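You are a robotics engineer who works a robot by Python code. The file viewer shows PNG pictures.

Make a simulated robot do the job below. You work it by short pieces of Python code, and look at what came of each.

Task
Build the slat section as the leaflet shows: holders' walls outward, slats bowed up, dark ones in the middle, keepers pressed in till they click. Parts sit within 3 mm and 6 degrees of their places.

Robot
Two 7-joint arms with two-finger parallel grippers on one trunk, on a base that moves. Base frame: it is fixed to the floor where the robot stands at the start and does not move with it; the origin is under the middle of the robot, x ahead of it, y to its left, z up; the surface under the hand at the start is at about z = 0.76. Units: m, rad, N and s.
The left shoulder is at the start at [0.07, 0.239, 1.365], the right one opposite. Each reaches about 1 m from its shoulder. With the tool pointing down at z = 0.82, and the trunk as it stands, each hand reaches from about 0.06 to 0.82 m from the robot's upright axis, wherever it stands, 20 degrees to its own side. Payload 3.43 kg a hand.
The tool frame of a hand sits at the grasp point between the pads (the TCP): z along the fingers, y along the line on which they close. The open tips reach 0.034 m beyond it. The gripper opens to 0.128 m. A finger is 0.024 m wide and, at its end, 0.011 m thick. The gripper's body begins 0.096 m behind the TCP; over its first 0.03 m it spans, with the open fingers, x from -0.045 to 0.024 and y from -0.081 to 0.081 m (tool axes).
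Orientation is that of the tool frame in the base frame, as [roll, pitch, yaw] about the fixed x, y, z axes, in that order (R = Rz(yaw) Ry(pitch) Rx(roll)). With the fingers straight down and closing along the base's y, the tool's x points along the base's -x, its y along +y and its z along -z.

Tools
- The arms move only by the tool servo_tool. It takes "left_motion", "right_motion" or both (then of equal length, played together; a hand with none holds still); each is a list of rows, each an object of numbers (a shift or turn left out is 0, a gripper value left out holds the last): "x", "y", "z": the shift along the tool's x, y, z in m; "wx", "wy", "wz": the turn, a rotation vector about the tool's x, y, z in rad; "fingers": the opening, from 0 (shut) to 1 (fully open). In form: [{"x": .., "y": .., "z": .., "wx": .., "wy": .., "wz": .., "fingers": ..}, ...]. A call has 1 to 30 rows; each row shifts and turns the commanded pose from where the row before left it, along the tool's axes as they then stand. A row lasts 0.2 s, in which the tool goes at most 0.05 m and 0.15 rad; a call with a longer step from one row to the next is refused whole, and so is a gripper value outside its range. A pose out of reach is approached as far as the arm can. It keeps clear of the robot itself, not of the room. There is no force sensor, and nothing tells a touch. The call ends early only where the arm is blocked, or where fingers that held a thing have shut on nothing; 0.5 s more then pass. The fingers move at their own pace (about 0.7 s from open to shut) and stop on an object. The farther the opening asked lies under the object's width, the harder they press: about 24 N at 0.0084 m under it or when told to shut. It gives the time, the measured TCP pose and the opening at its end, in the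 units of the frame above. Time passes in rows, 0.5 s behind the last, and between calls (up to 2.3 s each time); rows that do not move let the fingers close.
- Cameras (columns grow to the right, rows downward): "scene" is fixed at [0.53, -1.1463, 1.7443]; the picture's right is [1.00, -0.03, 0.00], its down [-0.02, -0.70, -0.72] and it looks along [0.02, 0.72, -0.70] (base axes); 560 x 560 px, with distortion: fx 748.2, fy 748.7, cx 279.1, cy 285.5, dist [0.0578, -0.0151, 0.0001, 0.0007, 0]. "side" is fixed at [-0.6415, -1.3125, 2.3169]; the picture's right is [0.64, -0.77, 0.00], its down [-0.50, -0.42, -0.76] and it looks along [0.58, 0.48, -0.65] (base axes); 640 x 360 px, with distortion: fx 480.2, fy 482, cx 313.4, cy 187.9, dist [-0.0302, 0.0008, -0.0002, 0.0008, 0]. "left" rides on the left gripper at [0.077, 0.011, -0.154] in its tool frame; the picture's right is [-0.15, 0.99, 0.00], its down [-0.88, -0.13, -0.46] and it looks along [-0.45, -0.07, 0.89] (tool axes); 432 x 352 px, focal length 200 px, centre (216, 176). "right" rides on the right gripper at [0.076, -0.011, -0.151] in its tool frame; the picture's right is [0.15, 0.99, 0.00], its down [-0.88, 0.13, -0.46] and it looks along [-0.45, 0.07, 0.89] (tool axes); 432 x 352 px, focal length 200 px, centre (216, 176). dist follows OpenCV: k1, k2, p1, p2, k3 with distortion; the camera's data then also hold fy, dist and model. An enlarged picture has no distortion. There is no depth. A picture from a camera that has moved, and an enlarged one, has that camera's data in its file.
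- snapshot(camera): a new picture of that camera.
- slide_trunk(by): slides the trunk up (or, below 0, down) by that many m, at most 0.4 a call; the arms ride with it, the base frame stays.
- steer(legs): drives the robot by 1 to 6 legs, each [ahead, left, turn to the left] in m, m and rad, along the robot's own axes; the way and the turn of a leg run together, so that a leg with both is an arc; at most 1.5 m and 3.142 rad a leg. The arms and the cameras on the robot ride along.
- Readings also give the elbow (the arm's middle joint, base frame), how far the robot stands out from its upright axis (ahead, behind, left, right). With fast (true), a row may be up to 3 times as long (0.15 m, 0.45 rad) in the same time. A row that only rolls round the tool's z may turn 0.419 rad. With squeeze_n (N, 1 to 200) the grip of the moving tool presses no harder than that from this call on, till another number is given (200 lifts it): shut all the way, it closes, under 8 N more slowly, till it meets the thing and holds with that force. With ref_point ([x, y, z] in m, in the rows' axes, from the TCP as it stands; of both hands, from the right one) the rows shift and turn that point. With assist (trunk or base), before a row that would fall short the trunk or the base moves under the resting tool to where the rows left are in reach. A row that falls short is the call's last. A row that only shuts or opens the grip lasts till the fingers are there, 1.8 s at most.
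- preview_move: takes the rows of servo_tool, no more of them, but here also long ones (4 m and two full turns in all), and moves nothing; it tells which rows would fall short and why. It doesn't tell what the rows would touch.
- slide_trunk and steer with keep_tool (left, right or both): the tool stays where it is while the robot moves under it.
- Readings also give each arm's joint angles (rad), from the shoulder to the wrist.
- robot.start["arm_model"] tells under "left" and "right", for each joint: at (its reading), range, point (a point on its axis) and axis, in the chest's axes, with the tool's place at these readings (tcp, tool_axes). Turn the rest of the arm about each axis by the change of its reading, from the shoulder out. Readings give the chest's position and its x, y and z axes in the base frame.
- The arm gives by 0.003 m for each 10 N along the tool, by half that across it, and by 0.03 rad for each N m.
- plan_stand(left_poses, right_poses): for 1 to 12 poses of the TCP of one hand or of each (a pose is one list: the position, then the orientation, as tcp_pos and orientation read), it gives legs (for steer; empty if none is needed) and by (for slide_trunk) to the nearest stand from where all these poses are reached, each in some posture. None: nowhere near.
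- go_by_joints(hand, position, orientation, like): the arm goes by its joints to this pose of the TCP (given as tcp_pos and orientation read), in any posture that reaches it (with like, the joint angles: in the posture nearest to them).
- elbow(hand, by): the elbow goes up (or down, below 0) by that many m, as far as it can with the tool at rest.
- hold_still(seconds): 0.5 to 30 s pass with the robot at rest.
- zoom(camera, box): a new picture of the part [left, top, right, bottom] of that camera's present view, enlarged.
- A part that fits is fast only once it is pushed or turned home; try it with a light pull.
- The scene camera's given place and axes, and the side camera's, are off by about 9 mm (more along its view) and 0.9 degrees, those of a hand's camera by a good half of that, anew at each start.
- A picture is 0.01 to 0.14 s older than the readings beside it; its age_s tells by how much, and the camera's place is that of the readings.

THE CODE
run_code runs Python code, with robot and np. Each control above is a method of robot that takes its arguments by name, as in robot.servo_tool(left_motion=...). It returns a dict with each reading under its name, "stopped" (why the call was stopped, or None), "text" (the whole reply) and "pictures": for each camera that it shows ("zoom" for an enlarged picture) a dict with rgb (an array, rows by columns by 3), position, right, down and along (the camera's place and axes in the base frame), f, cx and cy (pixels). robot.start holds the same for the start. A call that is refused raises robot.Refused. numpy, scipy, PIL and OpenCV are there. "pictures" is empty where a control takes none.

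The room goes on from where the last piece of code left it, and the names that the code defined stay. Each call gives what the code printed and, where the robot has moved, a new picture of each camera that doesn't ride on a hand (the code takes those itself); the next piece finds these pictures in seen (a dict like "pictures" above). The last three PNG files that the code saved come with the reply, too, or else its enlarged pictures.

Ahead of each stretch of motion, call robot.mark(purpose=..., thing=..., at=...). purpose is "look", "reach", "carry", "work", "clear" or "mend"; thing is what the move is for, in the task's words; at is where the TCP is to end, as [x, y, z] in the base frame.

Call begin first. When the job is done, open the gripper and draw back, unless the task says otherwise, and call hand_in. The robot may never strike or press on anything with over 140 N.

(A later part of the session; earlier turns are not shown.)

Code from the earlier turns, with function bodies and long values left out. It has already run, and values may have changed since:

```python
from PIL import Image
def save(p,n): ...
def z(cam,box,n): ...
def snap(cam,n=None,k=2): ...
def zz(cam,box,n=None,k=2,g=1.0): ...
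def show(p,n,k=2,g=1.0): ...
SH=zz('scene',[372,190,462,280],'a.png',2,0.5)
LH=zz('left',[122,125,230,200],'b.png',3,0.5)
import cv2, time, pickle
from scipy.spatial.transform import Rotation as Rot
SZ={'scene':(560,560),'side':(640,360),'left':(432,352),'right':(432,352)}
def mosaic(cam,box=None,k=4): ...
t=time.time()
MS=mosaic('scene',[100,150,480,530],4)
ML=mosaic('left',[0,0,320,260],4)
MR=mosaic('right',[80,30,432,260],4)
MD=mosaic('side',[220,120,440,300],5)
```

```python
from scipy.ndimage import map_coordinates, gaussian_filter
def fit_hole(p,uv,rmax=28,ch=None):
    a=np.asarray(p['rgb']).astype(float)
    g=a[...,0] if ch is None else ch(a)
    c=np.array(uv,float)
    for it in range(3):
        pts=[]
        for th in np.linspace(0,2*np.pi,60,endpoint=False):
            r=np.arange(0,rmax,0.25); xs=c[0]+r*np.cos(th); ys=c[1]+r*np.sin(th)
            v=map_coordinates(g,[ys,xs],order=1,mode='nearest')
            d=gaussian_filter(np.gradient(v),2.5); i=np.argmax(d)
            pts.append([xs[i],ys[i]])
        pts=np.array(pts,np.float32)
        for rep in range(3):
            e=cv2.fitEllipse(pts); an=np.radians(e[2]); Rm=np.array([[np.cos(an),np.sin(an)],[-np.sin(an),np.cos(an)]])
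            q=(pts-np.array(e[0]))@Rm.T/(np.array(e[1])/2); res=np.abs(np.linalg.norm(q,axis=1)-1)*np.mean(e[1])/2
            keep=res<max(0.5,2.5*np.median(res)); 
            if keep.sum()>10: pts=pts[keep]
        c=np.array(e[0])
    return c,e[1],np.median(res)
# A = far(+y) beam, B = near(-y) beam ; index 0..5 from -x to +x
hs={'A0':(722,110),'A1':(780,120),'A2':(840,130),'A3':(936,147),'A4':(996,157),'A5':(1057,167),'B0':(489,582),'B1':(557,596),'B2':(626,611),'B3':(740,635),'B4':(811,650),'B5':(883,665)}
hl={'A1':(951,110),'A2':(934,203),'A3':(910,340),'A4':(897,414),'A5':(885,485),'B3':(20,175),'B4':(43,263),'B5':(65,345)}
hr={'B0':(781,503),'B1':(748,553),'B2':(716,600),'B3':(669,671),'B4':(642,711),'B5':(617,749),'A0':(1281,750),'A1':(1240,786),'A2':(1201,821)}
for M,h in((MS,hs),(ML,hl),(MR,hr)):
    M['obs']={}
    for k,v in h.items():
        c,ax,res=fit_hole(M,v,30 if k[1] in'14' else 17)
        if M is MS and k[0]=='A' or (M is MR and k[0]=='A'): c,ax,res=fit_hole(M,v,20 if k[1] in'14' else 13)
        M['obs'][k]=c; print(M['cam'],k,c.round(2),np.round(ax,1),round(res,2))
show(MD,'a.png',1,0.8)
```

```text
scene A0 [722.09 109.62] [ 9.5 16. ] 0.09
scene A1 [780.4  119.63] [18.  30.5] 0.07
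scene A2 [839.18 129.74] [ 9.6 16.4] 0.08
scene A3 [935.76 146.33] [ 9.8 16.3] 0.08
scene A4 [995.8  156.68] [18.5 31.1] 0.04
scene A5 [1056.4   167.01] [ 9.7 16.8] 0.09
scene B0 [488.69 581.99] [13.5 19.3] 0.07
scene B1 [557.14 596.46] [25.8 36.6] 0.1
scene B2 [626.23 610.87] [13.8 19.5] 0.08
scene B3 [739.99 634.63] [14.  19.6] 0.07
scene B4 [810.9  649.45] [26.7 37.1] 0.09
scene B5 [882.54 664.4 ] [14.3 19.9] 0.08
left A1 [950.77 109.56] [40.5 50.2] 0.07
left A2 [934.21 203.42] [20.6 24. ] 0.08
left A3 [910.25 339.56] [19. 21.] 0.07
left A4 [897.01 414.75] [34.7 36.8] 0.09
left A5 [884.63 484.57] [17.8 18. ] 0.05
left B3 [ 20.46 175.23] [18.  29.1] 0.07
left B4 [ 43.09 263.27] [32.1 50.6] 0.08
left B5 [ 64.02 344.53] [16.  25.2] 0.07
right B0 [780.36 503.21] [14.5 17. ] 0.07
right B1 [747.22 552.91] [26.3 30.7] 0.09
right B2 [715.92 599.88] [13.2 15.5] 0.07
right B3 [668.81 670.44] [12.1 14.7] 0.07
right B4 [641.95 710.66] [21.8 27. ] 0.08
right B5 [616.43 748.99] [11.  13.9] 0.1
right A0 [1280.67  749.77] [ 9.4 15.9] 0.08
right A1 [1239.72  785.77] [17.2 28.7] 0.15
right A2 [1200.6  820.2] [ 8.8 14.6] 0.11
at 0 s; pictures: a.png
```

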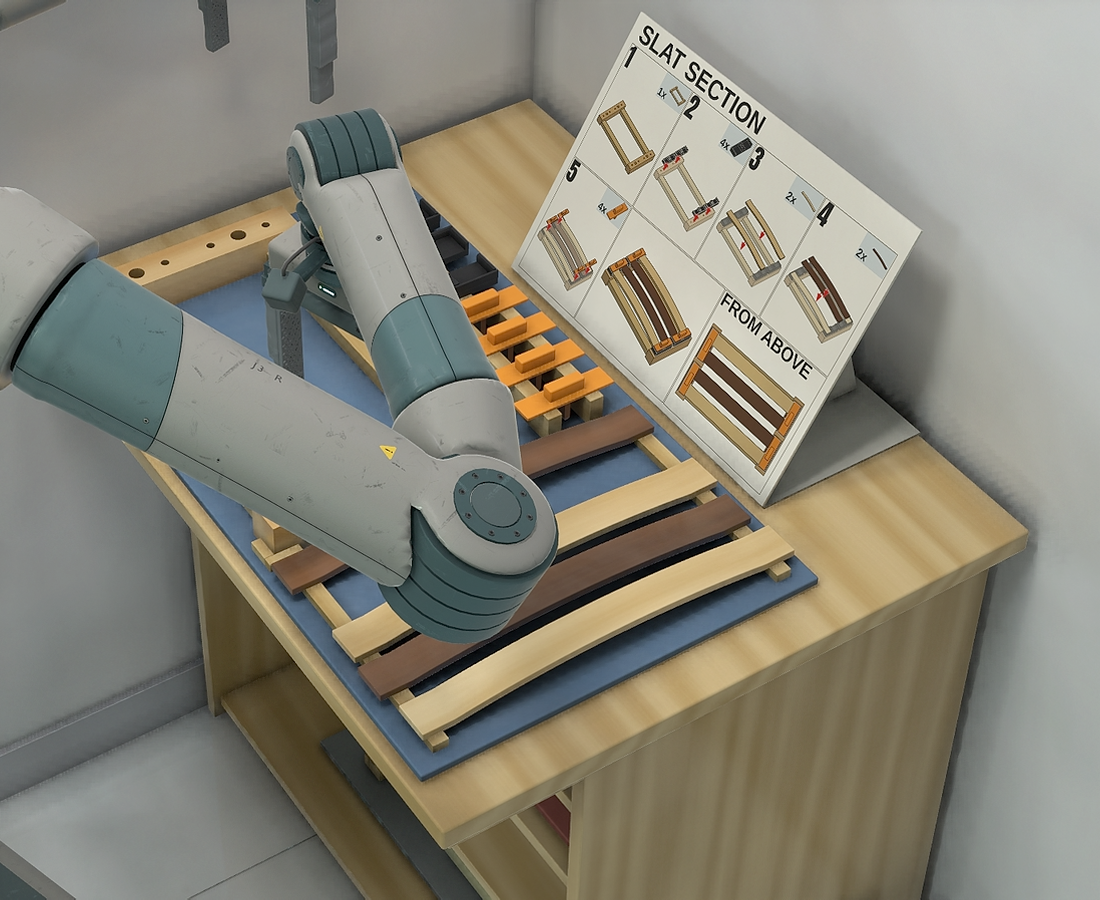

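```python
from scipy.optimize import least_squares
MD['obs']={}
for k,v in {'A1':(136,273),'A2':(165,262),'A3':(210,245),'A4':(238,235),'A5':(265,225)}.items():
    c,ax,res=fit_hole(MD,v,11 if k[1] in'14' else 7); MD['obs'][k]=c; print(k,c,ax,res)
MS['rough']={'mat_nn':(118,1157),'mat_pn':(1189,1431),'mat_pp':(1425,236),'tab_nn':(35,1274),
 's0a':(175,1090),'s0b':(212,1013),'s0c':(1199,1249),'s0d':(1183,1338),'s1a':(215,977),'s1b':(250,905),'s1c':(1204,1129),'s1d':(1188,1210),
 's2a':(269,888),'s2b':(302,820),'s2c':(1236,1018),'s2d':(1221,1096),'s3a':(344,718),'s3b':(375,656),'s3c':(1259,847),'s3d':(1245,915),
 'Ac_in':(1112,195),'Ac_out':(1121,155),'Bc_in':(961,647),'Bc_out':(942,712),'Bn_in':(442,540),'Bn_out':(412,599),'An_in':(658,119),'An_out':(679,80),
 'h0':(1225,427),'h1':(1241,354),'h2':(1260,285),'h3':(1276,219),
 'k0a':(1022,733),'k0b':(1034,689),'k0c':(1266,735),'k0d':(1257,780),'k3a':(1090,504),'k3b':(1101,466),'k3c':(1315,508),'k3d':(1308,546)}
ML['rough']={'mat_pp':(908,783),'Ac_in':(835,538),'Ac_out':(915,552),'Bc_in':(127,422),'Bc_out':(36,407),'h0':(544,645),'h1':(647,660),'h2':(748,675),'h3':(847,690),'s3d':(45,651),
 'k0a':(74,485),'k0b':(133,493),'k0c':(175,675),'k0d':(124,668),'k3a':(387,535),'k3b':(442,542),'k3c':(453,715),'k3d':(404,709)}
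MR['rough']={'mat_nn':(284,122),'tab_nn':(189,39),'s0a':(310,181),'s0b':(387,219),'s1a':(428,224),'s1b':(498,260),'s2a':(517,278),'s2b':(584,311),'s3a':(697,358),'s3b':(756,391),'Bn_in':(846,470),'Bn_out':(782,437),'Bc_out':(566,771),'Bc_in':(623,794),'An_in':(1298,703),'An_out':(1343,726)}
MD['rough']={'mat_nn':(421,779),'mat_pn':(818,578),'tab_nn':(446,832),'s0a':(421,732),'s0b':(399,706),'s0d':(794,550),'s0c':(768,527),'s1a':(381,694),'s1b':(358,668),'s1d':(751,517),'s1c':(727,495),'s2a':(354,656),'s2b':(332,631),'s2d':(717,481),'s2c':(693,458),'s3d':(654,427),'s3c':(632,405),'s3a':(292,590),'k0a':(527,418),'k0d':(613,381),'k0c':(599,367)}
def Rcam(p):
    R=np.array([p['right'],p['down'],p['along']],float).T
    u,s,vt=np.linalg.svd(R); return u@vt
CORR={c:np.zeros(6) for c in SZ}
def campose(p,corr=None):
    c=(corr or CORR)[p['cam']]; R=Rcam(p)
    t=np.array(p['position'])+R@c[:3]; R=R@Rot.from_rotvec(c[3:]).as_matrix()
    if 'adj' in p:
        t=t+p['adj'][:3]; R=Rot.from_rotvec(p['adj'][3:]).as_matrix()@R
    return t,R
def proj(p,X,corr=None):
    t,R=campose(p,corr); q=(np.asarray(X,float)-t)@R
    return np.stack([p['cx']+p['f']*q[...,0]/q[...,2],p['cy']+p['f']*q[...,1]/q[...,2]],-1)
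def ray(p,uv):
    t,R=campose(p); d=R@np.array([(uv[0]-p['cx'])/p['f'],(uv[1]-p['cy'])/p['f'],1]); return t,d/np.linalg.norm(d)
def onz(p,uv,z):
    t,d=ray(p,uv); return t+d*(z-t[2])/d[2]
def tri(lst):
    A=np.zeros((3,3));b=np.zeros(3)
    for p,uv in lst:
        t,d=ray(p,uv); P=np.eye(3)-np.outer(d,d); A+=P;b+=P@t
    return np.linalg.solve(A,b)
def holes(fp):
    x,y,z_,yaw,L,a,b=fp
    u=np.array([np.cos(yaw),np.sin(yaw),0]);v=np.array([-np.sin(yaw),np.cos(yaw),0]);o=np.array([x,y,z_])
    us=[-a-b,-a,-a+b,a-b,a,a+b]
    return {f'{n}{i}':o+u*us[i]+v*s*L for n,s in(('A',1),('B',-1)) for i in range(6)}
views=[MS,ML,MR,MD]
names=sorted({k for M in views for k in M['rough']})
P0=np.array([tri([(M,M['rough'][k]) for M in views if k in M['rough']]) for k in names])
cams=list(SZ)
SIG={'scene':[.005,.005,.009]+[.009]*3,'side':[.005,.005,.009]+[.009]*3,'left':[.003,.003,.005]+[.005]*3,'right':[.003,.003,.005]+[.005]*3}
def res(x):
    corr={c:x[6*i:6*i+6] for i,c in enumerate(cams)}; H=holes(x[24:31]); P=dict(zip(names,x[31:].reshape(-1,3)))
    r=[corr[c]/SIG[c] for c in cams]
    for M in views:
        r.append((proj(M,[H[k] for k in M['obs']],corr)-np.array(list(M['obs'].values()))).ravel()/0.3)
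        r.append((proj(M,[P[k] for k in M['rough']],corr)-np.array(list(M['rough'].values()))+0.4).ravel()/1.2)
    return np.concatenate(r)
s=least_squares(res,np.r_[np.zeros(24),[.58,-.07,.8,-.25,.17,.057,.03],P0.ravel()],x_scale='jac')
np.set_printoptions(precision=4,suppress=True,linewidth=160)
print(s.cost,len(s.fun))
for i,c in enumerate(cams): CORR[c]=s.x[6*i:6*i+6].copy(); print(c,CORR[c])
FP=s.x[24:31].copy(); print(FP, np.sqrt(np.diag(np.linalg.inv(s.jac.T@s.jac)))[24:31])
def toF(X):
    X=np.asarray(X,float); q=(X-np.r_[FP[:2],0])@Rot.from_euler('z',FP[3]).as_matrix(); return q
def fromF(q): return np.asarray(q,float)@Rot.from_euler('z',FP[3]).as_matrix().T+np.r_[FP[:2],0]
PT=dict(zip(names,s.x[31:].reshape(-1,3)))
for k in names: print(k,PT[k],toF(PT[k]))
```

```text
A1 [136.18171692 272.82550049] (10.025188446044922, 16.060007095336914) 0.05694885116461171
A2 [164.53930664 262.12219238] (5.145875453948975, 8.393617630004883) 0.09615930742652279
A3 [210.14289856 245.03294373] (5.1590447425842285, 8.386811256408691) 0.09222724282547487
A4 [237.83737183 234.63822937] (9.573569297790527, 15.724292755126953) 0.06414193106185556
A5 [265.23855591 224.32066345] (4.994328498840332, 8.073920249938965) 0.052133174472189465
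46.828707448738044 282
scene [ 0.0014  0.0094  0.0051  0.0033 -0.0042 -0.0019]
side [-0.0072  0.0014  0.0093  0.0045  0.0054 -0.0034]
left [ 0.0044 -0.0005 -0.0017  0.0028  0.0011 -0.0041]
right [-0.0049  0.0018 -0.0085  0.0008  0.0028  0.0008]
[ 0.5929 -0.0636  0.8065 -0.3091  0.1835  0.0576  0.0318] [0.0024 0.0022 0.0033 0.0022 0.0007 0.0002 0.0001]
Ac_in [0.7568 0.0566 0.8088] [0.1196 0.1643 0.8088]
Ac_out [0.7682 0.0943 0.8061] [0.119  0.2038 0.8061]
An_in [0.5296 0.1283 0.8076] [-0.1187  0.1636  0.8076]
An_out [0.5412 0.1651 0.8068] [-0.1188  0.2022  0.8068]
Bc_in [ 0.6562 -0.2559  0.8069] [ 0.1188 -0.1639  0.8069]
Bc_out [ 0.6445 -0.2937  0.8064] [ 0.1192 -0.2035  0.8064]
Bn_in [ 0.4299 -0.1827  0.8054] [-0.1191 -0.163   0.8054]
Bn_out [ 0.4181 -0.2199  0.8055] [-0.1189 -0.202   0.8055]
h0 [ 0.7932 -0.1071  0.7974] [0.204  0.0195 0.7974]
h1 [ 0.8089 -0.0549  0.7977] [0.2031 0.074  0.7977]
h2 [ 0.8258 -0.003   0.7978] [0.2034 0.1286 0.7978]
h3 [0.842  0.0489 0.7983] [0.2031 0.1829 0.7983]
k0a [ 0.6789 -0.3016  0.8016] [ 0.1543 -0.2005  0.8016]
k0b [ 0.6866 -0.2762  0.801 ] [ 0.1539 -0.174   0.801 ]
k0c [ 0.7805 -0.3066  0.8021] [ 0.2526 -0.1744  0.8021]
k0d [ 0.7727 -0.3312  0.8022] [ 0.2527 -0.2002  0.8022]
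k3a [ 0.7234 -0.1627  0.8019] [ 0.1545 -0.0547  0.8019]
k3b [ 0.7311 -0.1373  0.8018] [ 0.154  -0.0281  0.8018]
k3c [ 0.8247 -0.168   0.8018] [ 0.2526 -0.0289  0.8018]
k3d [ 0.8173 -0.193   0.8022] [ 0.2531 -0.055   0.8022]
mat_nn [ 0.3152 -0.4792  0.7638] [-0.1382 -0.4804  0.7638]
mat_pn [ 0.711  -0.606   0.7656] [ 0.2775 -0.4807  0.7656]
mat_pp [0.9278 0.074  0.7658] [0.2772 0.233  0.7658]
s0a [ 0.3378 -0.4619  0.7837] [-0.1219 -0.457   0.7837]
s0b [ 0.3485 -0.4261  0.7835] [-0.1226 -0.4196  0.7835]
s0c [ 0.7215 -0.5426  0.7829] [ 0.2682 -0.4172  0.7829]
s0d [ 0.7107 -0.579   0.7831] [ 0.269  -0.4552  0.7831]
s1a [ 0.3479 -0.4071  0.7826] [-0.1289 -0.4017  0.7826]
s1b [ 0.3586 -0.3722  0.7836] [-0.1294 -0.3652  0.7836]
s1c [ 0.7304 -0.4915  0.7849] [ 0.2611 -0.3657  0.7849]
s1d [ 0.7196 -0.5265  0.7846] [ 0.2615 -0.4025  0.7846]
s2a [ 0.3655 -0.3622  0.7828] [-0.1258 -0.3536  0.7828]
s2b [ 0.376  -0.3271  0.7834] [-0.1265 -0.317   0.7834]
s2c [ 0.7503 -0.4398  0.7849] [ 0.2643 -0.3105  0.7849]
s2d [ 0.7394 -0.4753  0.7837] [ 0.2648 -0.3476  0.7837]
s3a [ 0.3899 -0.2667  0.7809] [-0.1316 -0.2552  0.7809]
s3b [ 0.4013 -0.2328  0.7838] [-0.131  -0.2195  0.7838]
s3c [ 0.7727 -0.3532  0.7852] [ 0.2594 -0.2212  0.7852]
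s3d [ 0.7618 -0.3877  0.7841] [ 0.2595 -0.2574  0.7841]
tab_nn [ 0.2887 -0.5252  0.756 ] [-0.1494 -0.5322  0.756 ]
at 0 s; pictures: none, as the robot has not moved
```

```python
print('wall-floor (skirting foot) right cam',toF(onz(MR,(916,420),0)),toF(onz(MR,(1121,128),0)))
print('side',toF(onz(MD,(0,803),0)),toF(onz(MD,(205,702),0)))
print('table edge +v',toF(onz(ML,(948,932),.758)),toF(onz(ML,(1205,0),.758)),toF(onz(MS,(670,63),.758)), toF(onz(MD,(530,98),.758)),toF(onz(MD,(1028,531),.758)))
# base features
for a,b in [((224,853),(973,170)),((226,867),(984,169)),((55,707),(1160,48)),((25,698),(1180,24))]:
    print('screw',tri([(MS,a),(MR,b)]))
print(tri([(MS,(226,867)),(MR,(973,170))]),tri([(MS,(224,853)),(MR,(984,169))]))
for uv in [(757,181),(945,213),(968,211),(1185,70),(655,0),(640,0),(745,180)]:
    print(uv,[onz(MR,uv,zz_).round(3) for zz_ in (0.05,0.2,0.27)])
r=robot.preview_move(left_motion=[dict(z=0.1)]); print(r)
print(robot.plan_stand(left_poses=[[0.842,0.049,0.82,np.pi,0,np.pi+FP[3]],[0.793,-0.107,0.82,np.pi,0,np.pi+FP[3]],[0.592,-0.256,0.84,np.pi,0,np.pi+FP[3]]]))
MD2=mosaic('side',[60,40,440,360],3); show(MD2,'a.png',1,0.8)
```

```text
wall-floor (skirting foot) right cam [-0.1265  0.2951  0.    ] [-0.5556  0.2914  0.    ]
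side [-0.2614  0.2905  0.    ] [0.0225 0.2988 0.    ]
table edge +v [0.3999 0.2862 0.758 ] [-0.1211  0.284   0.758 ] [-0.1488  0.2826  0.758 ] [0.4844 0.2836 0.758 ] [ 0.4824 -0.5327  0.758 ]
screw [0.2498 0.0722 0.2919]
screw [0.2414 0.1118 0.2316]
screw [0.1199 0.2242 0.266 ]
screw [0.0981 0.2354 0.2634]
[0.2468 0.0863 0.2617] [0.2446 0.0966 0.2633]
(757, 181) [array([ 0.284, -0.082,  0.05 ]), array([ 0.289, -0.118,  0.2  ]), array([ 0.291, -0.135,  0.27 ])]
(945, 213) [array([0.284, 0.17 , 0.05 ]), array([0.289, 0.101, 0.2  ]), array([0.291, 0.069, 0.27 ])]
(968, 211) [array([0.277, 0.199, 0.05 ]), array([0.283, 0.126, 0.2  ]), array([0.286, 0.092, 0.27 ])]
(1185, 70) [array([0.09, 0.4 , 0.05]), array([0.12 , 0.301, 0.2  ]), array([0.134, 0.255, 0.27 ])]
(655, 0) [array([ 0.117, -0.252,  0.05 ]), array([ 0.144, -0.265,  0.2  ]), array([ 0.156, -0.272,  0.27 ])]
(640, 0) [array([ 0.12 , -0.269,  0.05 ]), array([ 0.146, -0.28 ,  0.2  ]), array([ 0.158, -0.286,  0.27 ])]
(745, 180) [array([ 0.285, -0.098,  0.05 ]), array([ 0.29 , -0.132,  0.2  ]), array([ 0.292, -0.148,  0.27 ])]
{'stopped': None, 'text': 'every row is in reach', 'every row is in reach': '', 'pictures': {}}
{'stopped': None, 'text': 'legs: [[0.225, -0.075, 0.0]]\nby: -0.1', 'legs': [[0.225, -0.075, 0.0]], 'by': -0.1, 'pictures': {}}
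at 0 s; pictures: scene, side, a.png
```

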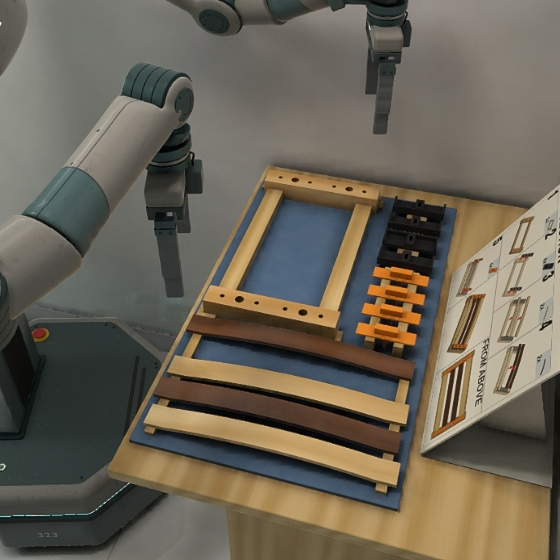

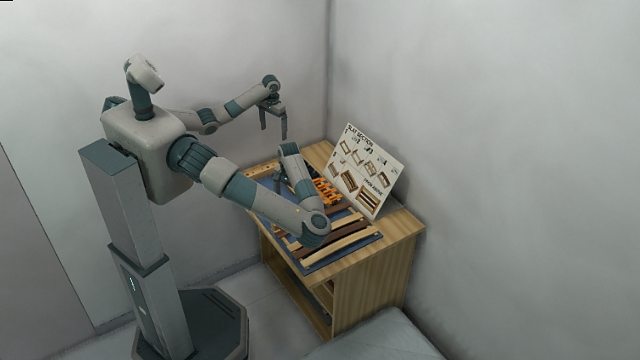

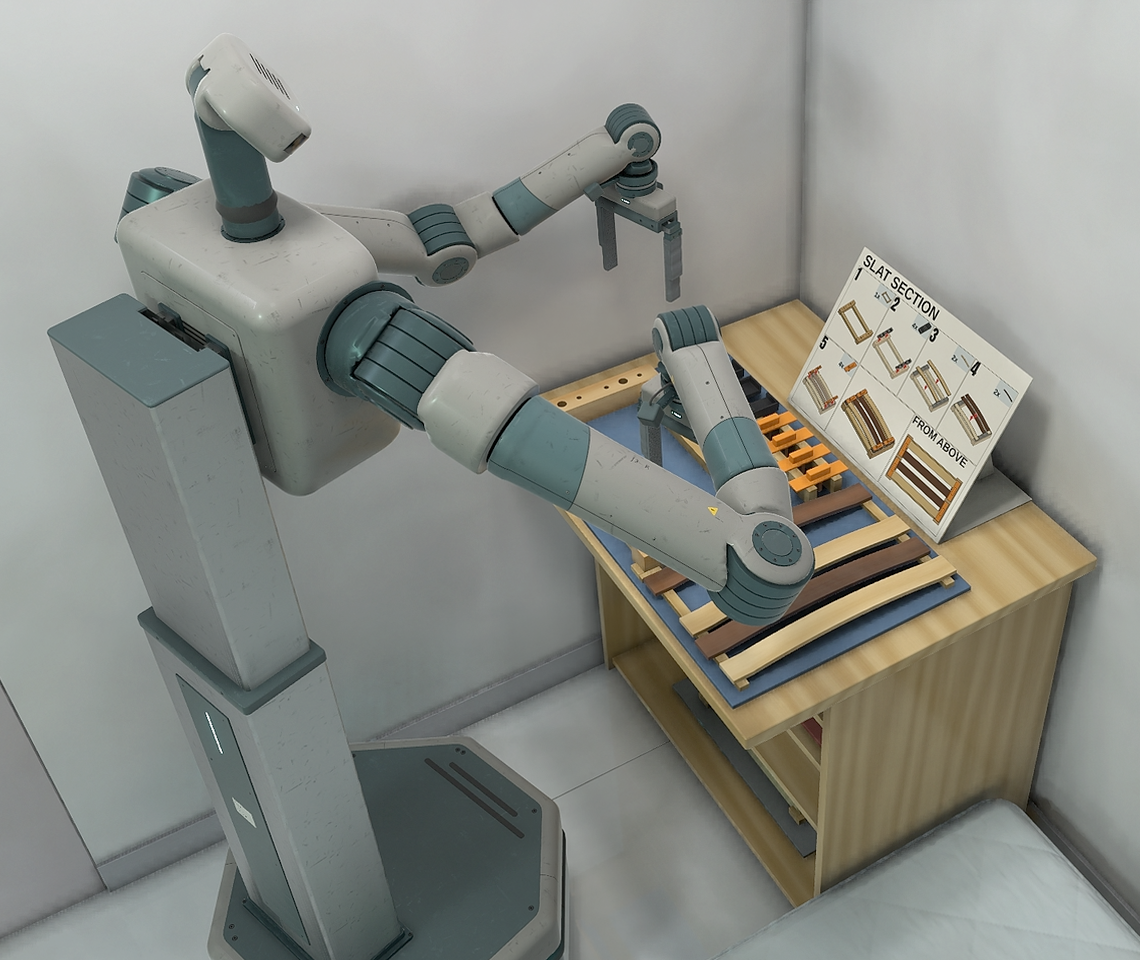

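```python
def onF(p,uv,axis,val,k=1):
    uv=(np.array(uv,float)+0.5)/k-0.5
    t,d=ray(p,uv); t2=toF(t); d2=toF(t+d)-t2
    return (t2+d2*(val-t2[axis])/d2[axis])
def triF(lst): return toF(tri([(p,(np.array(uv,float)+0.5)/k-0.5) for p,uv,k in lst]))
for a,b in [((458,626),(439,537)),((470,567),(519,545)),((513,574),(517,581)),((500,633),(437,572)),((421,661),(388,507)),((513,678),(385,572)),((127,687),(420,243)),((175,477),(593,297)),((833,592),(556,817)),((139,608),(392,268))]:
    print(a,triF([(SH,a,2),(LH,b,3)])*1000)
print('front face h1')
for a in [(127,687),(789,808),(131,650),(795,773),(421,661),(513,678),(407,699),(517,719),(412,668),(521,688),(139,608),(153,611),(160,622),(157,654),(772,738),(781,730),(799,733)]:
    print(a,onF(SH,a,1,0.0565,2)*1000)
print('h0 outer')
for a,b in [((68,832),(65,215)),((60,912),(104,193))]:
    print(a,triF([(SH,a,2),(LH,b,3)])*1000)
print('bed',[toF(onz(MR,uv,zz_)).round(3) for uv in [(450,0),(405,150)] for zz_ in (0.45,0.55)],toF(onz(MR,(483,0),0.15)))
print('bed side',[toF(onz(MD2,uv,zz_)).round(3) for uv in [(730,958),(990,800)] for zz_ in (0.35,0.45,0.55)])
print('leaflet',toF(onz(MD,(765,503),.76)),toF(onz(MD,(512,268),.76)),onF(MD,(921,231),1,-0.367),onF(MD,(641,12),1,0.03))
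SK=zz('scene',[345,275,438,368],'a.png',2,0.7)
LK=zz('left',[10,110,125,190],'b.png',2.5,0.7)
```

```text
(458, 626) [200.5127  67.208  797.5481]
(470, 567) [199.8683  81.4473 797.6474]
(513, 574) [206.7044  81.4624 797.9067]
(500, 633) [207.1432  67.1358 797.8462]
(421, 661) [196.3745  57.9502 797.1053]
(513, 678) [210.0092  57.8403 796.7934]
(127, 687) [152.2855  57.9453 781.1726]
(175, 477) [151.8889  91.3172 796.8033]
(833, 592) [254.8343  91.2388 797.6961]
(139, 608) [152.3043  57.5787 797.4969]
front face h1
(127, 687) [152.251   56.5    782.3139]
(789, 808) [254.9117  56.5    782.684 ]
(131, 650) [152.1619  56.5    789.8645]
(795, 773) [254.81    56.5    789.8033]
(421, 661) [196.3799  56.5    798.2667]
(513, 678) [210.5441  56.5    798.2497]
(407, 699) [195.1428  56.5    790.2602]
(517, 719) [212.1353  56.5    790.3234]
(412, 668) [195.1883  56.5    796.5641]
(521, 688) [211.9797  56.5    796.5757]
(139, 608) [152.5897  56.5    798.4956]
(153, 611) [154.7834  56.5    798.4113]
(160, 622) [156.0627  56.5    796.4899]
(157, 654) [156.2219  56.5    790.0247]
(772, 738) [250.4514  56.5    795.8313]
(781, 730) [251.5518  56.5    797.717 ]
(799, 733) [254.2759  56.5    797.7775]
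h0 outer
(68, 832) [151.8714   3.3077 797.6592]
(60, 912) [152.2882   3.5633 781.3341]
bed [array([-0.248, -0.478,  0.45 ]), array([-0.238, -0.462,  0.55 ]), array([-0.139, -0.471,  0.45 ]), array([-0.143, -0.456,  0.55 ])] [-0.2948 -0.4923  0.15  ]
bed side [array([-0.215, -0.591,  0.35 ]), array([-0.245, -0.641,  0.45 ]), array([-0.275, -0.69 ,  0.55 ]), array([ 0.289, -0.582,  0.35 ]), array([ 0.233, -0.632,  0.45 ]), array([ 0.178, -0.682,  0.55 ])]
leaflet [ 0.3009 -0.3764  0.76  ] [0.2957 0.037  0.76  ] [ 0.4563 -0.367   1.0066] [0.4374 0.03   1.026 ]
at 0 s; pictures: a.png, b.png
```

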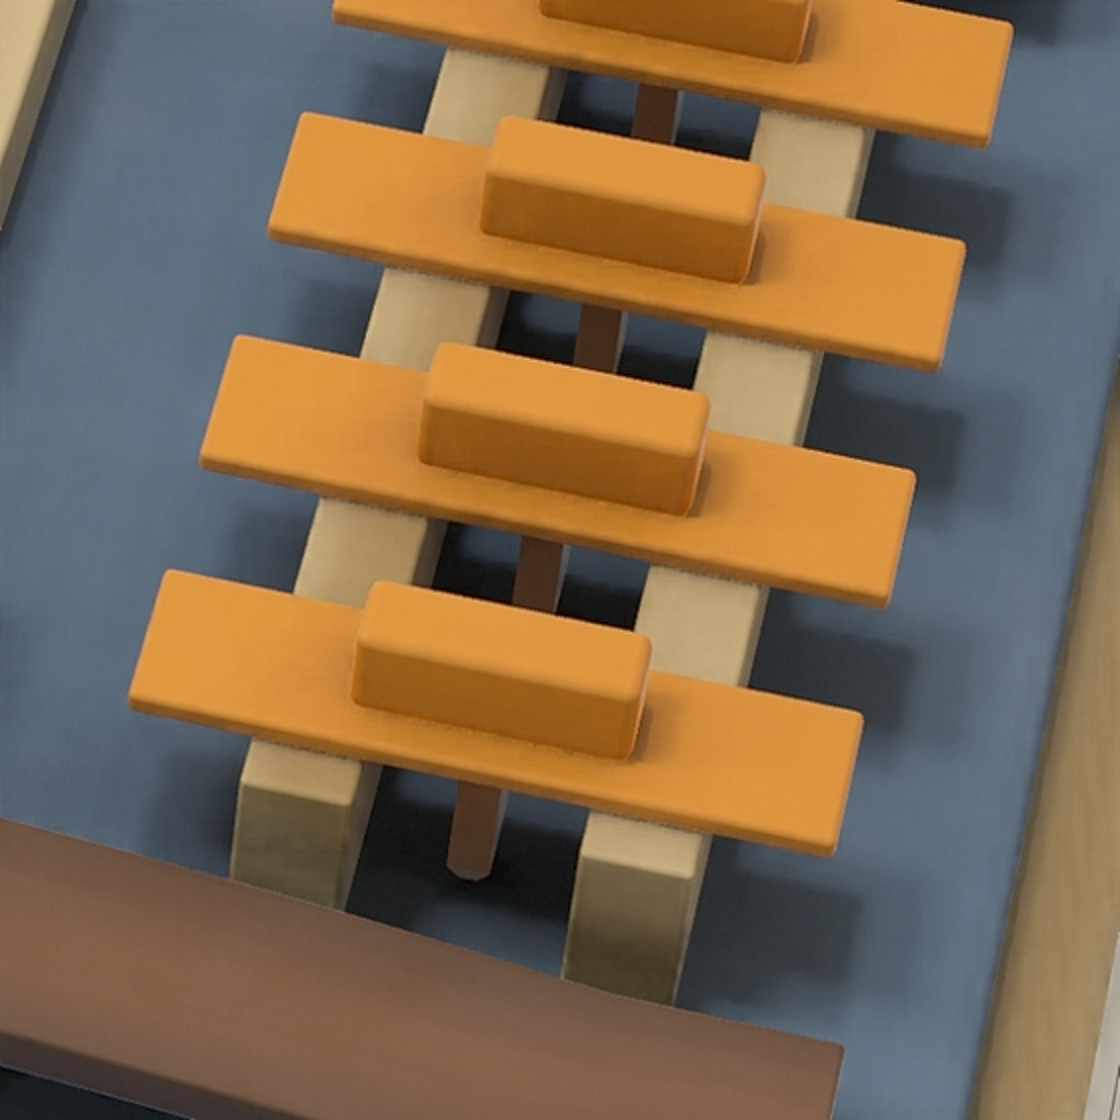

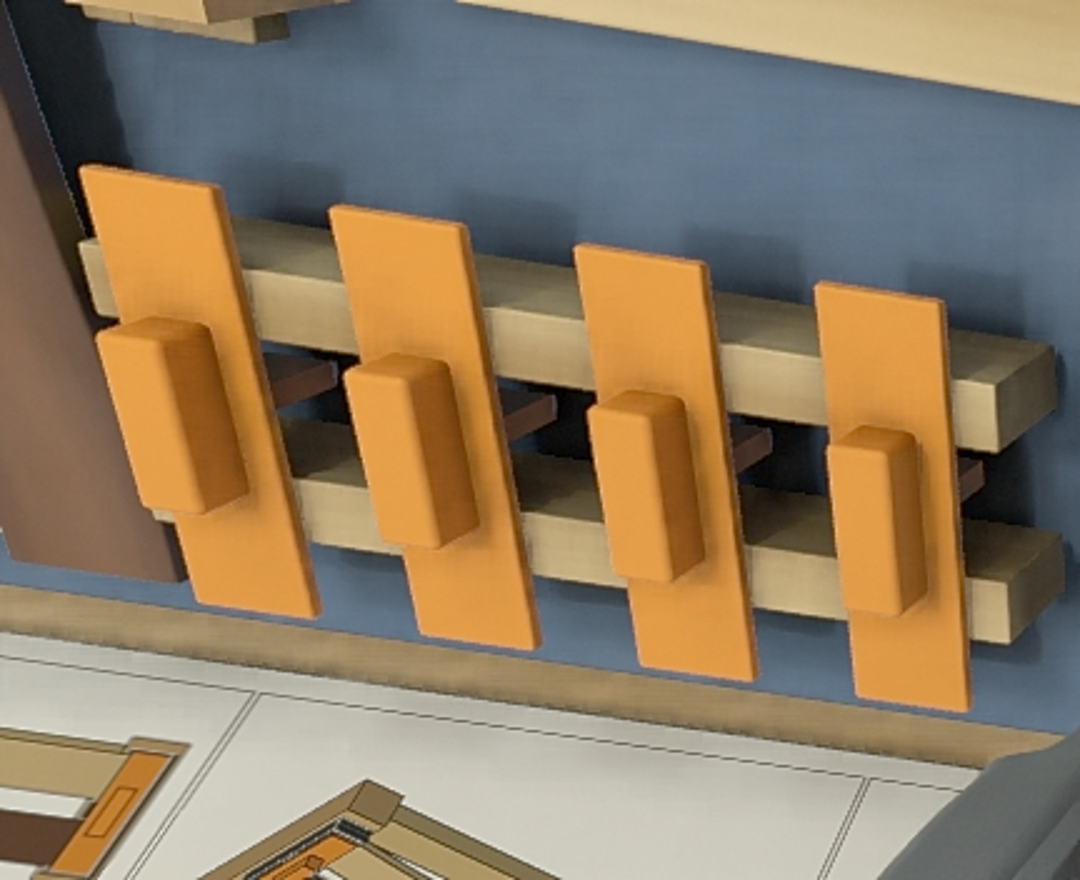

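```python
AM=robot.start['arm_model']
def fk(hand,q,full=False):
    m=AM[hand]; R=np.eye(3); t=np.zeros(3); pts=[]; axs=[]
    for i in range(7):
        p=np.array(m['point'][i]); a=np.array(m['axis'][i]); a=a/np.linalg.norm(a)
        pts.append(R@p+t); axs.append(R@a)
        Ri=Rot.from_rotvec(a*(q[i]-m['at'][i])).as_matrix()
        t=t+R@(p-Ri@p); R=R@Ri
    P=R@np.array(m['tcp'])+t; Rt=R@Rot.from_matrix(np.array(m['tool_axes']).T).as_matrix()
    return (P,Rt,np.array(pts),np.array(axs)) if full else (P,Rt)
q=np.array(AM['right']['at'])
for q4 in [0.035,0.2,0.35,0.5,0.7,0.9,1.1,2.2,2.3,2.4,2.513]:
    q[3]=q4; P,Rt,pts,ax=fk('right',q,True); print(q4,np.linalg.norm(pts[5]-pts[1]).round(4))
def Rdown(yawF): # yawF=0: fingers close along v, camera on the -u side
    return Rot.from_euler('xyz',[np.pi,0,np.pi+FP[3]+yawF]).as_matrix()
def pose(q,yawF): return list(fromF(q))+list(Rot.from_matrix(Rdown(yawF)).as_euler('xyz'))
ps=[pose([.2035,.183,.817],0),pose([.2035,.02,.817],0),pose([-.0576,-.1835,.88],0),pose([-.0576,.1835,.84],0),pose([.0576,.1835,.84],np.pi),pose([.07,-.437,.82],0),pose([-.0856,0,.86],np.pi/2)]
print(robot.plan_stand(right_poses=[[float(a) for a in p] for p in ps])['text'])
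print('cabinet foot',toF(onz(MD2,(606,668),0)),toF(onz(MD,(213,714),0)))
print('mattress', [toF(onz(MR,uv,zz_)).round(3) for uv in [(450,0),(405,150)] for zz_ in (0.15,0.25)],[toF(onz(MD2,uv,zz_)).round(3) for uv in [(730,958),(990,800)] for zz_ in (0.15,0.25)])
SF=zz('scene',[125,205,225,305],'a.png',1.5,0.6)
RF=zz('right',[260,140,400,254],'b.png',2,0.6)
```

```text
0.035 0.766
0.2 0.7677
0.35 0.7648
0.5 0.7577
0.7 0.7417
0.9 0.7183
1.1 0.688
2.2 0.4134
2.3 0.3814
2.4 0.3488
2.513 0.3111
legs: [[0.225, 0.0, 0.0]]
by: 0.0
cabinet foot [0.019 0.279 0.   ] [0.0216 0.276  0.    ]
mattress [array([-0.279, -0.524,  0.15 ]), array([-0.269, -0.508,  0.25 ]), array([-0.126, -0.515,  0.15 ]), array([-0.131, -0.5  ,  0.25 ])] [array([-0.156, -0.493,  0.15 ]), array([-0.185, -0.542,  0.25 ]), array([ 0.4  , -0.483,  0.15 ]), array([ 0.344, -0.533,  0.25 ])]
at 0 s; pictures: scene, side, a.png, b.png
```

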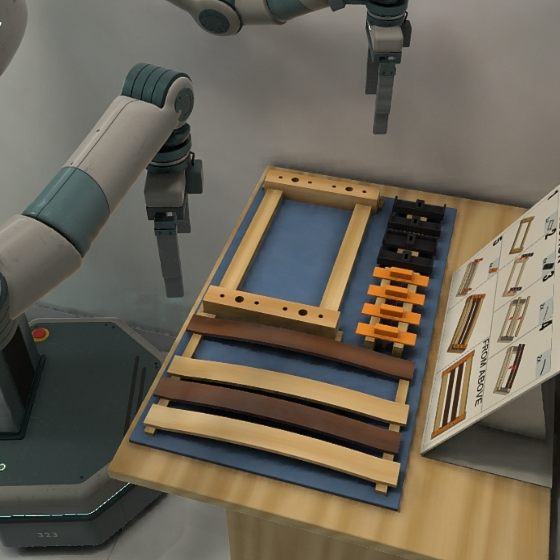

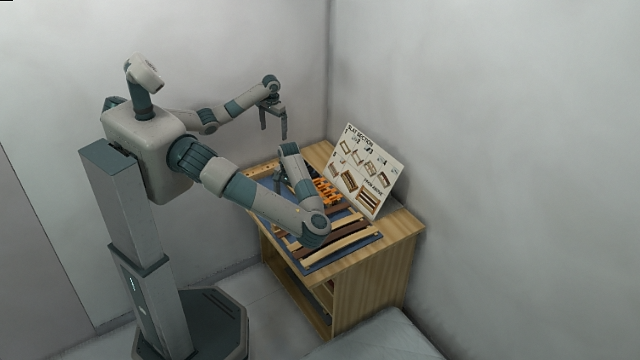

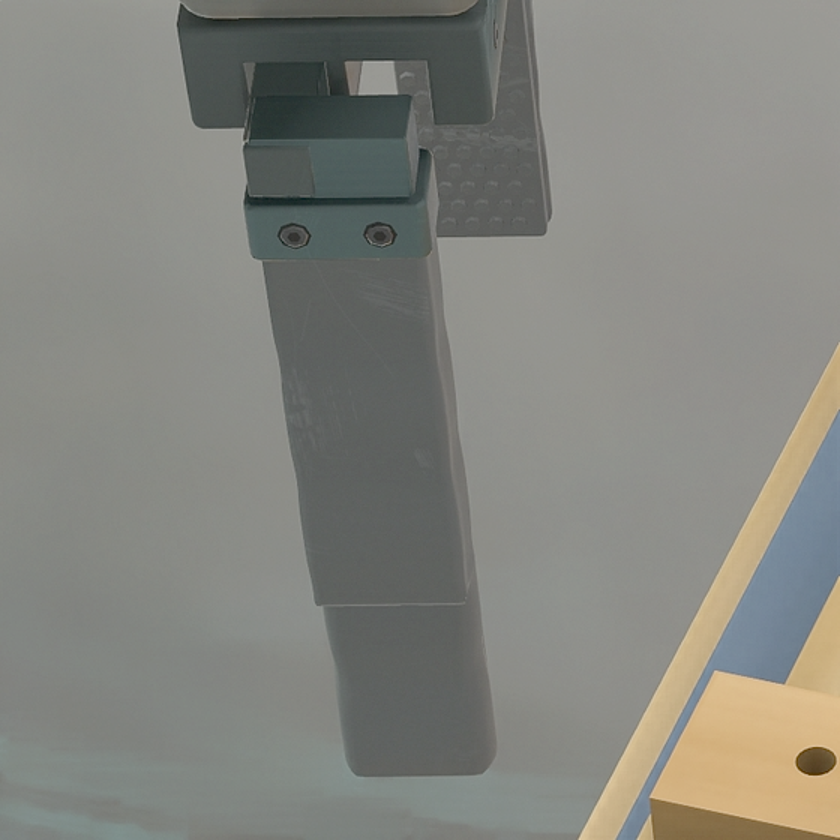

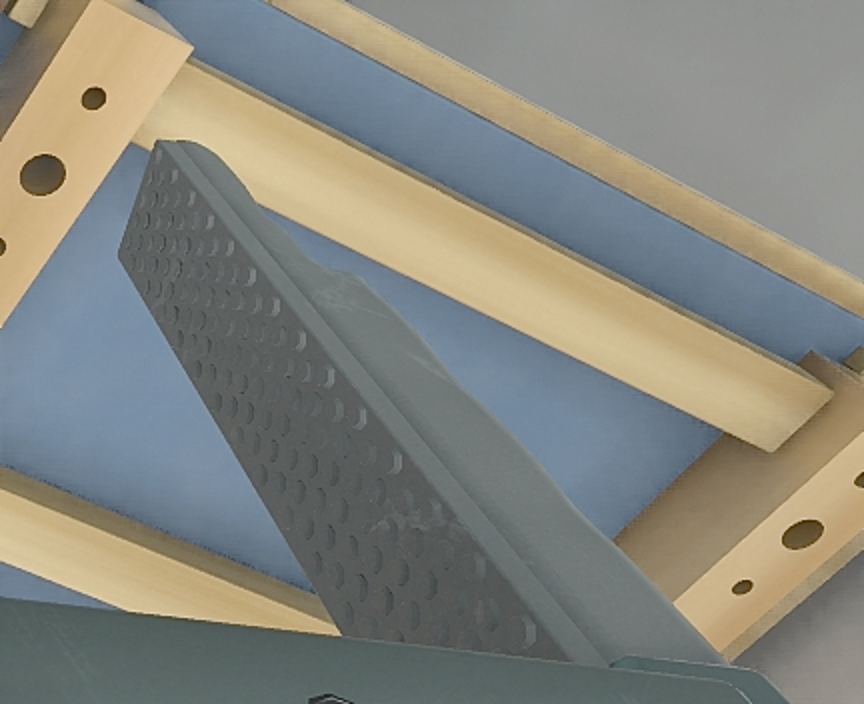

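```python
ST=dict(robot.start)
def tcp(hand='right',st=None):
    st=st or ST
    return np.array(st[hand+'_tcp_pos'],float),Rot.from_euler('xyz',st[hand+'_orientation']).as_matrix()
def onT(p,uv,axis,val,k=1,st=None,hand='right'):
    uv=(np.array(uv,float)+0.5)/k-0.5
    P,R=tcp(hand,st); t,d=ray(p,uv); t2=(t-P)@R; d2=d@R
    return t2+d2*(val-t2[axis])/d2[axis]
print('tips',[onT(RF,a,1,0.064,2)*1000 for a in [(157,141),(118,256),(585,660),(342,635)]])
print('tips-',[onT(MR,a,1,-0.064)*1000 for a in [(334,459),(333,535)]])
print('tips z',[onT(RF,a,2,0.034,2)*1000 for a in [(157,141),(118,256)]],[onT(MR,a,2,0.034)*1000 for a in [(334,459),(333,535)]])
for a in [(157,141),(190,141),(215,153),(240,180),(260,207),(300,250),(325,268),(357,275),(430,355),(500,435),(590,520),(650,575),(720,655),(585,660)]:
    print(a,onT(RF,a,0,0.012,2)*1000)
print('scene', [onT(SF,a,1,-0.067,1.5)*1000 for a in [(345,775),(488,775)]],onT(SF,(545,235),1,0.064,1.5)*1000)
print(ST['right_tcp_pos'],ST['right_orientation'],ST['right_joint angles'])
def chest(st=None):
    st=st or ST
    return np.array(st['chest position']),Rot.from_matrix(np.array(st['chest axes']).T).as_matrix()
c,Rc=chest()
for h in('left','right'):
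    P,R=fk(h,ST[h+'_joint angles']); print(h,c+Rc@P,tcp(h)[0])
```

```text
tips [array([ 9.7713, 64.    , 25.5461]), array([-11.7502,  64.    ,  25.7725]), array([ 11.5336,  64.    , -85.0285]), array([-11.5774,  64.    , -59.8795])]
tips- [array([ -1.347 , -64.    ,  58.1585]), array([-25.692 , -64.    ,  60.0237])]
tips z [array([ 6.652 , 67.6917, 34.    ]), array([-15.7453,  67.5885,  34.    ])] [array([  7.4648, -58.6584,  34.    ]), array([-13.3762, -58.2952,  34.    ])]
(157, 141) [12.     61.3623 19.506 ]
(190, 141) [12.     67.4398 21.6004]
(215, 153) [12.     70.1695 17.8207]
(240, 180) [12.     70.4399  7.9913]
(260, 207) [12.     69.8463 -1.234 ]
(300, 250) [ 12.      70.281  -13.9738]
(325, 268) [ 12.      71.7132 -18.4941]
(357, 275) [ 12.      75.6713 -19.2981]
(430, 355) [ 12.      75.5692 -38.0984]
(500, 435) [ 12.      75.1116 -53.3948]
(590, 520) [ 12.      76.488  -66.4261]
(650, 575) [ 12.      77.4454 -73.655 ]
(720, 655) [ 12.      76.9383 -83.1144]
(585, 660) [ 12.      63.4333 -85.5448]
scene [array([  7.0846, -67.    ,  39.6018]), array([-16.5007, -67.    ,  40.1413])] [-18.3342  64.      33.7977]
[0.3979, -0.3401, 1.0385] [3.139, -0.002, 3.141] [0.559, 1.082, -0.646, 2.4, -1.88, 1.848, -2.075]
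left [0.7272 0.0702 1.0402] [0.731  0.0692 1.0381]
right [ 0.3937 -0.3391  1.0416] [ 0.3979 -0.3401  1.0385]
at 0 s; pictures: none, as the robot has not moved
```

```python
q0=np.array(ST['left_joint angles']); c,Rc=chest()
def ik(hand,P,R,qlike,c,Rc,w=0.02):
    rg=np.array(AM[hand]['range'])
    def f(q):
        p,r=fk(hand,q); return np.r_[(c+Rc@p-P)*10,Rot.from_matrix((Rc@r).T@R).as_rotvec()*3,(q-qlike)*w]
    s=least_squares(f,np.clip(qlike,rg[:,0]+1e-3,rg[:,1]-1e-3),bounds=(rg[:,0],rg[:,1])); return s.x,np.linalg.norm(s.fun[:6])
PL=np.array([0.15,0.225,0.78]); RL=Rot.from_euler('xyz',[np.pi,0,np.pi]).as_matrix()
qL,e=ik('left',PL,RL,np.array([-0.6,0.1,-0.15,2.3,0,-1.7,0.1]),c,Rc); print(qL,e)
for t in np.linspace(0,1,11):
    P,R,pts,ax=fk('left',q0+(qL-q0)*t,True)
    W=lambda p:c+Rc@p
    print(round(t,1),'tcp',toF(W(P)).round(3),'elb',toF(W(pts[3])).round(3),W(pts[3]).round(3),'wr',toF(W(pts[5])).round(3),R[:,2].round(2))
print('after drive',[toF(W(p)+[0.17,0,0]).round(3) for p in (P,pts[3],pts[5],pts[1])])
# right arm postures at the new stand
c2=c+[0.17,0,0]; q=np.array(ST['right_joint angles'])
for n,qF,yw in [('h0',[.2035,.02,.817],0),('B0',[-.0576,-.1835,.88],0),('h2',[.2035,.129,.817],0),('B1',[.0576,-.1835,.84],0),('h3',[.2035,.183,.817],0),('A0',[-.0576,.1835,.84],0),('A1',[.0576,.1835,.84],0),('s0',[.07,-.437,.82],0),('S',[-.0856,0,.86],0),('k0',[.2035,-.187,.837],0)]:
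    qq,e=ik('right',fromF(qF),Rdown(yw),q,c2,Rc); print(n,qq.round(2),round(e,4),toF(c2+Rc@fk('right',qq,True)[2][3]).round(2))
```

```text
[-0.7126  0.0905 -0.1109  2.3683 -0.0045 -1.6507  0.1426] 2.9850605902565517e-05
0.0 tcp [0.087 0.168 1.04 ] elb [-0.226  0.218  1.156] [0.444 0.212 1.156] wr [0.087 0.168 1.276] [ 0.01 -0.   -1.  ]
0.1 tcp [0.052 0.157 0.971] elb [-0.266  0.211  1.096] [0.404 0.218 1.096] wr [0.05  0.167 1.207] [-0.   -0.04 -1.  ]
0.2 tcp [0.008 0.147 0.91 ] elb [-0.316  0.202  1.043] [0.354 0.224 1.043] wr [0.005 0.165 1.145] [-0.01 -0.08 -1.  ]
0.3 tcp [-0.044  0.138  0.857] elb [-0.373  0.19   1.   ] [0.295 0.23  1.   ] wr [-0.049  0.164  1.092] [-0.01 -0.11 -0.99]
0.4 tcp [-0.103  0.131  0.814] elb [-0.437  0.176  0.967] [0.23  0.237 0.967] wr [-0.109  0.162  1.048] [-0.01 -0.13 -0.99]
0.5 tcp [-0.166  0.127  0.78 ] elb [-0.505  0.16   0.946] [0.161 0.243 0.946] wr [-0.174  0.159  1.014] [-0.01 -0.14 -0.99]
0.6 tcp [-0.234  0.125  0.758] elb [-0.576  0.144  0.937] [0.088 0.249 0.937] wr [-0.242  0.156  0.991] [-0.   -0.14 -0.99]
0.7 tcp [-0.304  0.125  0.746] elb [-0.647  0.128  0.94 ] [0.016 0.255 0.94 ] wr [-0.312  0.153  0.98 ] [-0.   -0.12 -0.99]
0.8 tcp [-0.375  0.128  0.746] elb [-0.716  0.112  0.956] [-0.056  0.261  0.956] wr [-0.381  0.149  0.981] [ 0.   -0.09 -1.  ]
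0.9 tcp [-0.444  0.133  0.757] elb [-0.783  0.097  0.983] [-0.123  0.267  0.983] wr [-0.448  0.145  0.993] [ 0.   -0.05 -1.  ]
1.0 tcp [-0.51  0.14  0.78] elb [-0.843  0.084  1.022] [-0.185  0.273  1.022] wr [-0.51   0.14   1.016] [ 0. -0. -1.]
after drive [array([-0.348,  0.192,  0.78 ]), array([-0.681,  0.136,  1.022]), array([-0.348,  0.192,  1.016]), array([-0.428,  0.18 ,  1.366])]
h0 [ 0.76  0.28 -1.01  1.31 -2.38  1.58 -2.03] 0.0004 [ 0.03 -0.27  1.07]
B0 [ 0.23  0.77 -0.9   2.4  -2.47  1.83 -1.66] 0.0002 [-0.11 -0.51  1.05]
h2 [ 0.86  0.03 -1.07  0.99 -2.4   1.5  -2.04] 0.0006 [ 0.03 -0.16  1.1 ]
B1 [ 0.37  0.76 -0.87  2.06 -2.37  1.66 -1.88] 0.0001 [-0.07 -0.5   1.07]
h3 [ 0.93 -0.12 -1.09  0.74 -2.39  1.42 -2.08] 0.0011 [ 0.02 -0.09  1.13]
A0 [ 0.59 -0.05 -1.21  1.58 -2.59  1.82 -1.54] 0.0003 [-0.06 -0.15  1.02]
A1 [ 0.73 -0.03 -1.13  1.35 -2.49  1.7  -1.72] 0.0004 [-0.01 -0.15  1.06]
s0 [ 0.09  1.29 -0.77  1.93 -2.13  1.08 -2.21] 0.0003 [-0.13 -0.65  1.23]
S [ 0.4   0.31 -1.13  2.14 -2.6   1.98 -1.51] 0.0003 [-0.08 -0.32  0.99]
k0 [ 0.59  0.69 -0.86  1.64 -2.26  1.58 -2.16] 0.0002 [-0.   -0.45  1.09]
at 0 s; pictures: none, as the robot has not moved
```

```python
qW=np.array([-0.1,0.08,-0.25,2.42,0,-1.65,0.2])
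for qa,qb in((q0,qW),(qW,qL)):
  for t in np.linspace(0,1,7):
    P,R,pts,ax=fk('left',qa+(qb-qa)*t,True)
    ext=[toF(W(P+R@np.array(e))) for e in [(0,.081,.034),(0,-.081,.034),(.1,.04,-.13),(-.045,.085,-.12),(.024,.085,-.1)]]
    print(round(t,2),'tcp',toF(W(P)).round(3),'elb',toF(W(pts[3])).round(3),'wr',toF(W(pts[5])).round(3),'max v',np.max(ext,0)[1].round(3),'min z',np.min(ext,0)[2].round(3))
```

```text
0.0 tcp [0.087 0.168 1.04 ] elb [-0.226  0.218  1.156] wr [0.087 0.168 1.276] max v 0.263 min z 1.006
0.17 tcp [0.062 0.156 0.992] elb [-0.27   0.213  1.092] wr [0.036 0.162 1.227] max v 0.252 min z 0.954
0.33 tcp [0.027 0.148 0.956] elb [-0.324  0.204  1.037] wr [-0.024  0.158  1.187] max v 0.246 min z 0.916
0.5 tcp [-0.017  0.146  0.934] elb [-0.388  0.193  0.992] wr [-0.094  0.157  1.157] max v 0.244 min z 0.893
0.67 tcp [-0.069  0.149  0.925] elb [-0.458  0.18   0.96 ] wr [-0.171  0.157  1.138] max v 0.246 min z 0.885
0.83 tcp [-0.129  0.158  0.93 ] elb [-0.532  0.165  0.942] wr [-0.252  0.156  1.131] max v 0.25 min z 0.893
1.0 tcp [-0.194  0.171  0.95 ] elb [-0.609  0.15   0.937] wr [-0.336  0.154  1.138] max v 0.254 min z 0.918
0.0 tcp [-0.194  0.171  0.95 ] elb [-0.609  0.15   0.937] wr [-0.336  0.154  1.138] max v 0.254 min z 0.918
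0.17 tcp [-0.237  0.168  0.909] elb [-0.65   0.138  0.941] wr [-0.359  0.153  1.111] max v 0.254 min z 0.875
0.33 tcp [-0.285  0.165  0.873] elb [-0.692  0.126  0.948] wr [-0.384  0.152  1.087] max v 0.252 min z 0.837
0.5 tcp [-0.336  0.16   0.841] elb [-0.732  0.115  0.961] wr [-0.412  0.15   1.064] max v 0.249 min z 0.805
0.67 tcp [-0.392  0.154  0.815] elb [-0.771  0.104  0.977] wr [-0.443  0.147  1.045] max v 0.245 min z 0.779
0.83 tcp [-0.45   0.148  0.794] elb [-0.808  0.094  0.997] wr [-0.475  0.144  1.029] max v 0.24 min z 0.759
1.0 tcp [-0.51  0.14  0.78] elb [-0.843  0.084  1.022] wr [-0.51   0.14   1.016] max v 0.235 min z 0.746
at 0 s; pictures: none, as the robot has not moved
```

```python
ST0=dict(ST)
for M in (MS,ML,MR,MD,SH,LH,SK,LK,RF,SF): M['st']=ST0
fl=lambda a:[float(x) for x in a]
def upd(r,pr=True):
    global ST
    ST=dict(ST); ST.update({k:v for k,v in r.items() if k!='pictures'})
    if pr: print(r['text'])
    return r
robot.mark(purpose='clear',thing='idle left hand, away from the slat section and the wall',at=fl(PL))
P,R=fk('left',qW)
r=upd(robot.go_by_joints(hand='left',position=fl(c+Rc@P),orientation=fl(Rot.from_matrix(Rc@R).as_euler('xyz')),like=fl(qW)))
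if r['stopped'] is None and np.abs(np.array(ST['left_joint angles'])-qW).max()<0.25:
    r=upd(robot.go_by_joints(hand='left',position=fl(PL),orientation=[float(np.pi),0.0,float(np.pi)],like=fl(qL)))
```

```text
clock: 4.3
left_tcp_pos: [0.4607, 0.1575, 0.9505]
left_orientation: [-3.055, 0.651, 3.096]
left_grip_width: 0.1276
left_joint angles: [-0.103, 0.08, -0.251, 2.426, -0.002, -1.651, 0.201]
left_elbow: [0.0571, 0.2647, 0.937]
right_tcp_pos: [0.398, -0.3401, 1.0384]
right_orientation: [3.139, -0.002, 3.141]
right_grip_width: 0.128
right_joint angles: [0.559, 1.08, -0.648, 2.391, -1.88, 1.847, -2.082]
right_elbow: [0.207, -0.6082, 1.1908]
trunk travel left (down, up): [-0.846, 0.094]
robot x, y, heading: [0.0012, 0.0009, 0.007]
stands out: [0.497, 0.299, 0.33, 0.692]
chest position: [0.0037, -0.002, 1.3649]
chest axes: [[1.0, 0.0, -0.0021], [0.0, 1.0, 0.0013], [0.0021, -0.0013, 1.0]]
clock: 6.6
left_tcp_pos: [0.1499, 0.224, 0.78]
left_orientation: [3.141, 0.004, -3.138]
left_grip_width: 0.1276
left_joint angles: [-0.717, 0.098, -0.117, 2.374, -0.003, -1.646, 0.155]
left_elbow: [-0.1857, 0.2772, 1.0229]
right_tcp_pos: [0.398, -0.3403, 1.0384]
right_orientation: [3.139, -0.002, 3.141]
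right_grip_width: 0.128
right_joint angles: [0.56, 1.079, -0.648, 2.388, -1.88, 1.847, -2.086]
right_elbow: [0.2081, -0.6097, 1.1942]
trunk travel left (down, up): [-0.846, 0.094]
robot x, y, heading: [0.0012, 0.0009, 0.007]
stands out: [0.451, 0.299, 0.335, 0.692]
chest position: [0.0027, -0.0016, 1.3665]
chest axes: [[1.0, 0.0, -0.001], [0.0, 1.0, 0.0011], [0.001, -0.0011, 1.0]]
at 7 s; pictures: scene, side
```

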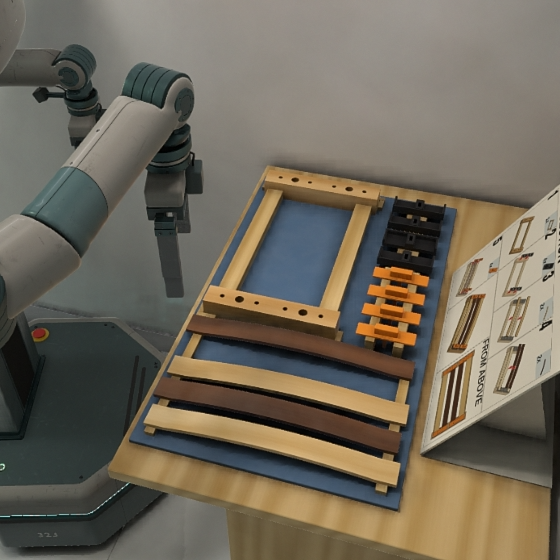

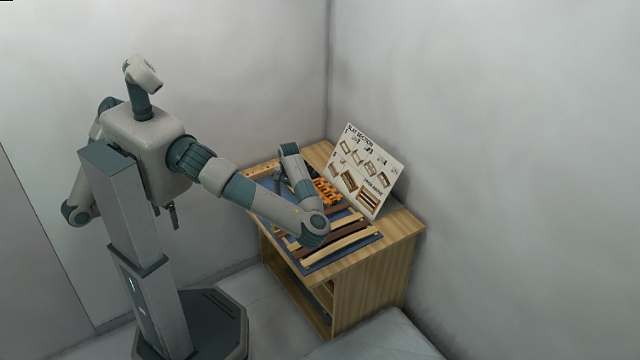

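```python
robot.mark(purpose='reach',thing='holders (drive up to the table)',at=[0.568,-0.345,1.038])
r=upd(robot.steer(legs=[[0.17,-0.005,0.0]]))
def mos(cam,box=None,k=4):
    M=mosaic(cam,box,k); M['st']=dict(ST); return M
M1=mos('right',[0,0,432,270],4); show(M1,'a.png',0.75,0.8)
```

```text
clock: 8.6
left_tcp_pos: [0.3192, 0.22, 0.7803]
left_orientation: [3.141, -0.001, -3.135]
left_grip_width: 0.1276
left_joint angles: [-0.716, 0.098, -0.117, 2.372, -0.003, -1.648, 0.155]
left_elbow: [-0.0152, 0.2722, 1.0248]
right_tcp_pos: [0.5679, -0.3446, 1.0383]
right_orientation: [3.139, -0.003, -3.14]
right_grip_width: 0.128
right_joint angles: [0.56, 1.079, -0.648, 2.386, -1.88, 1.848, -2.086]
right_elbow: [0.3789, -0.6138, 1.194]
trunk travel left (down, up): [-0.845, 0.095]
robot x, y, heading: [0.1684, -0.0055, 0.003]
stands out: [0.453, 0.299, 0.335, 0.692]
chest position: [0.173, -0.007, 1.3646]
chest axes: [[1.0, 0.0018, -0.0022], [-0.0018, 1.0, 0.0012], [0.0022, -0.0012, 1.0]]
at 9 s; pictures: scene, side, a.png
```

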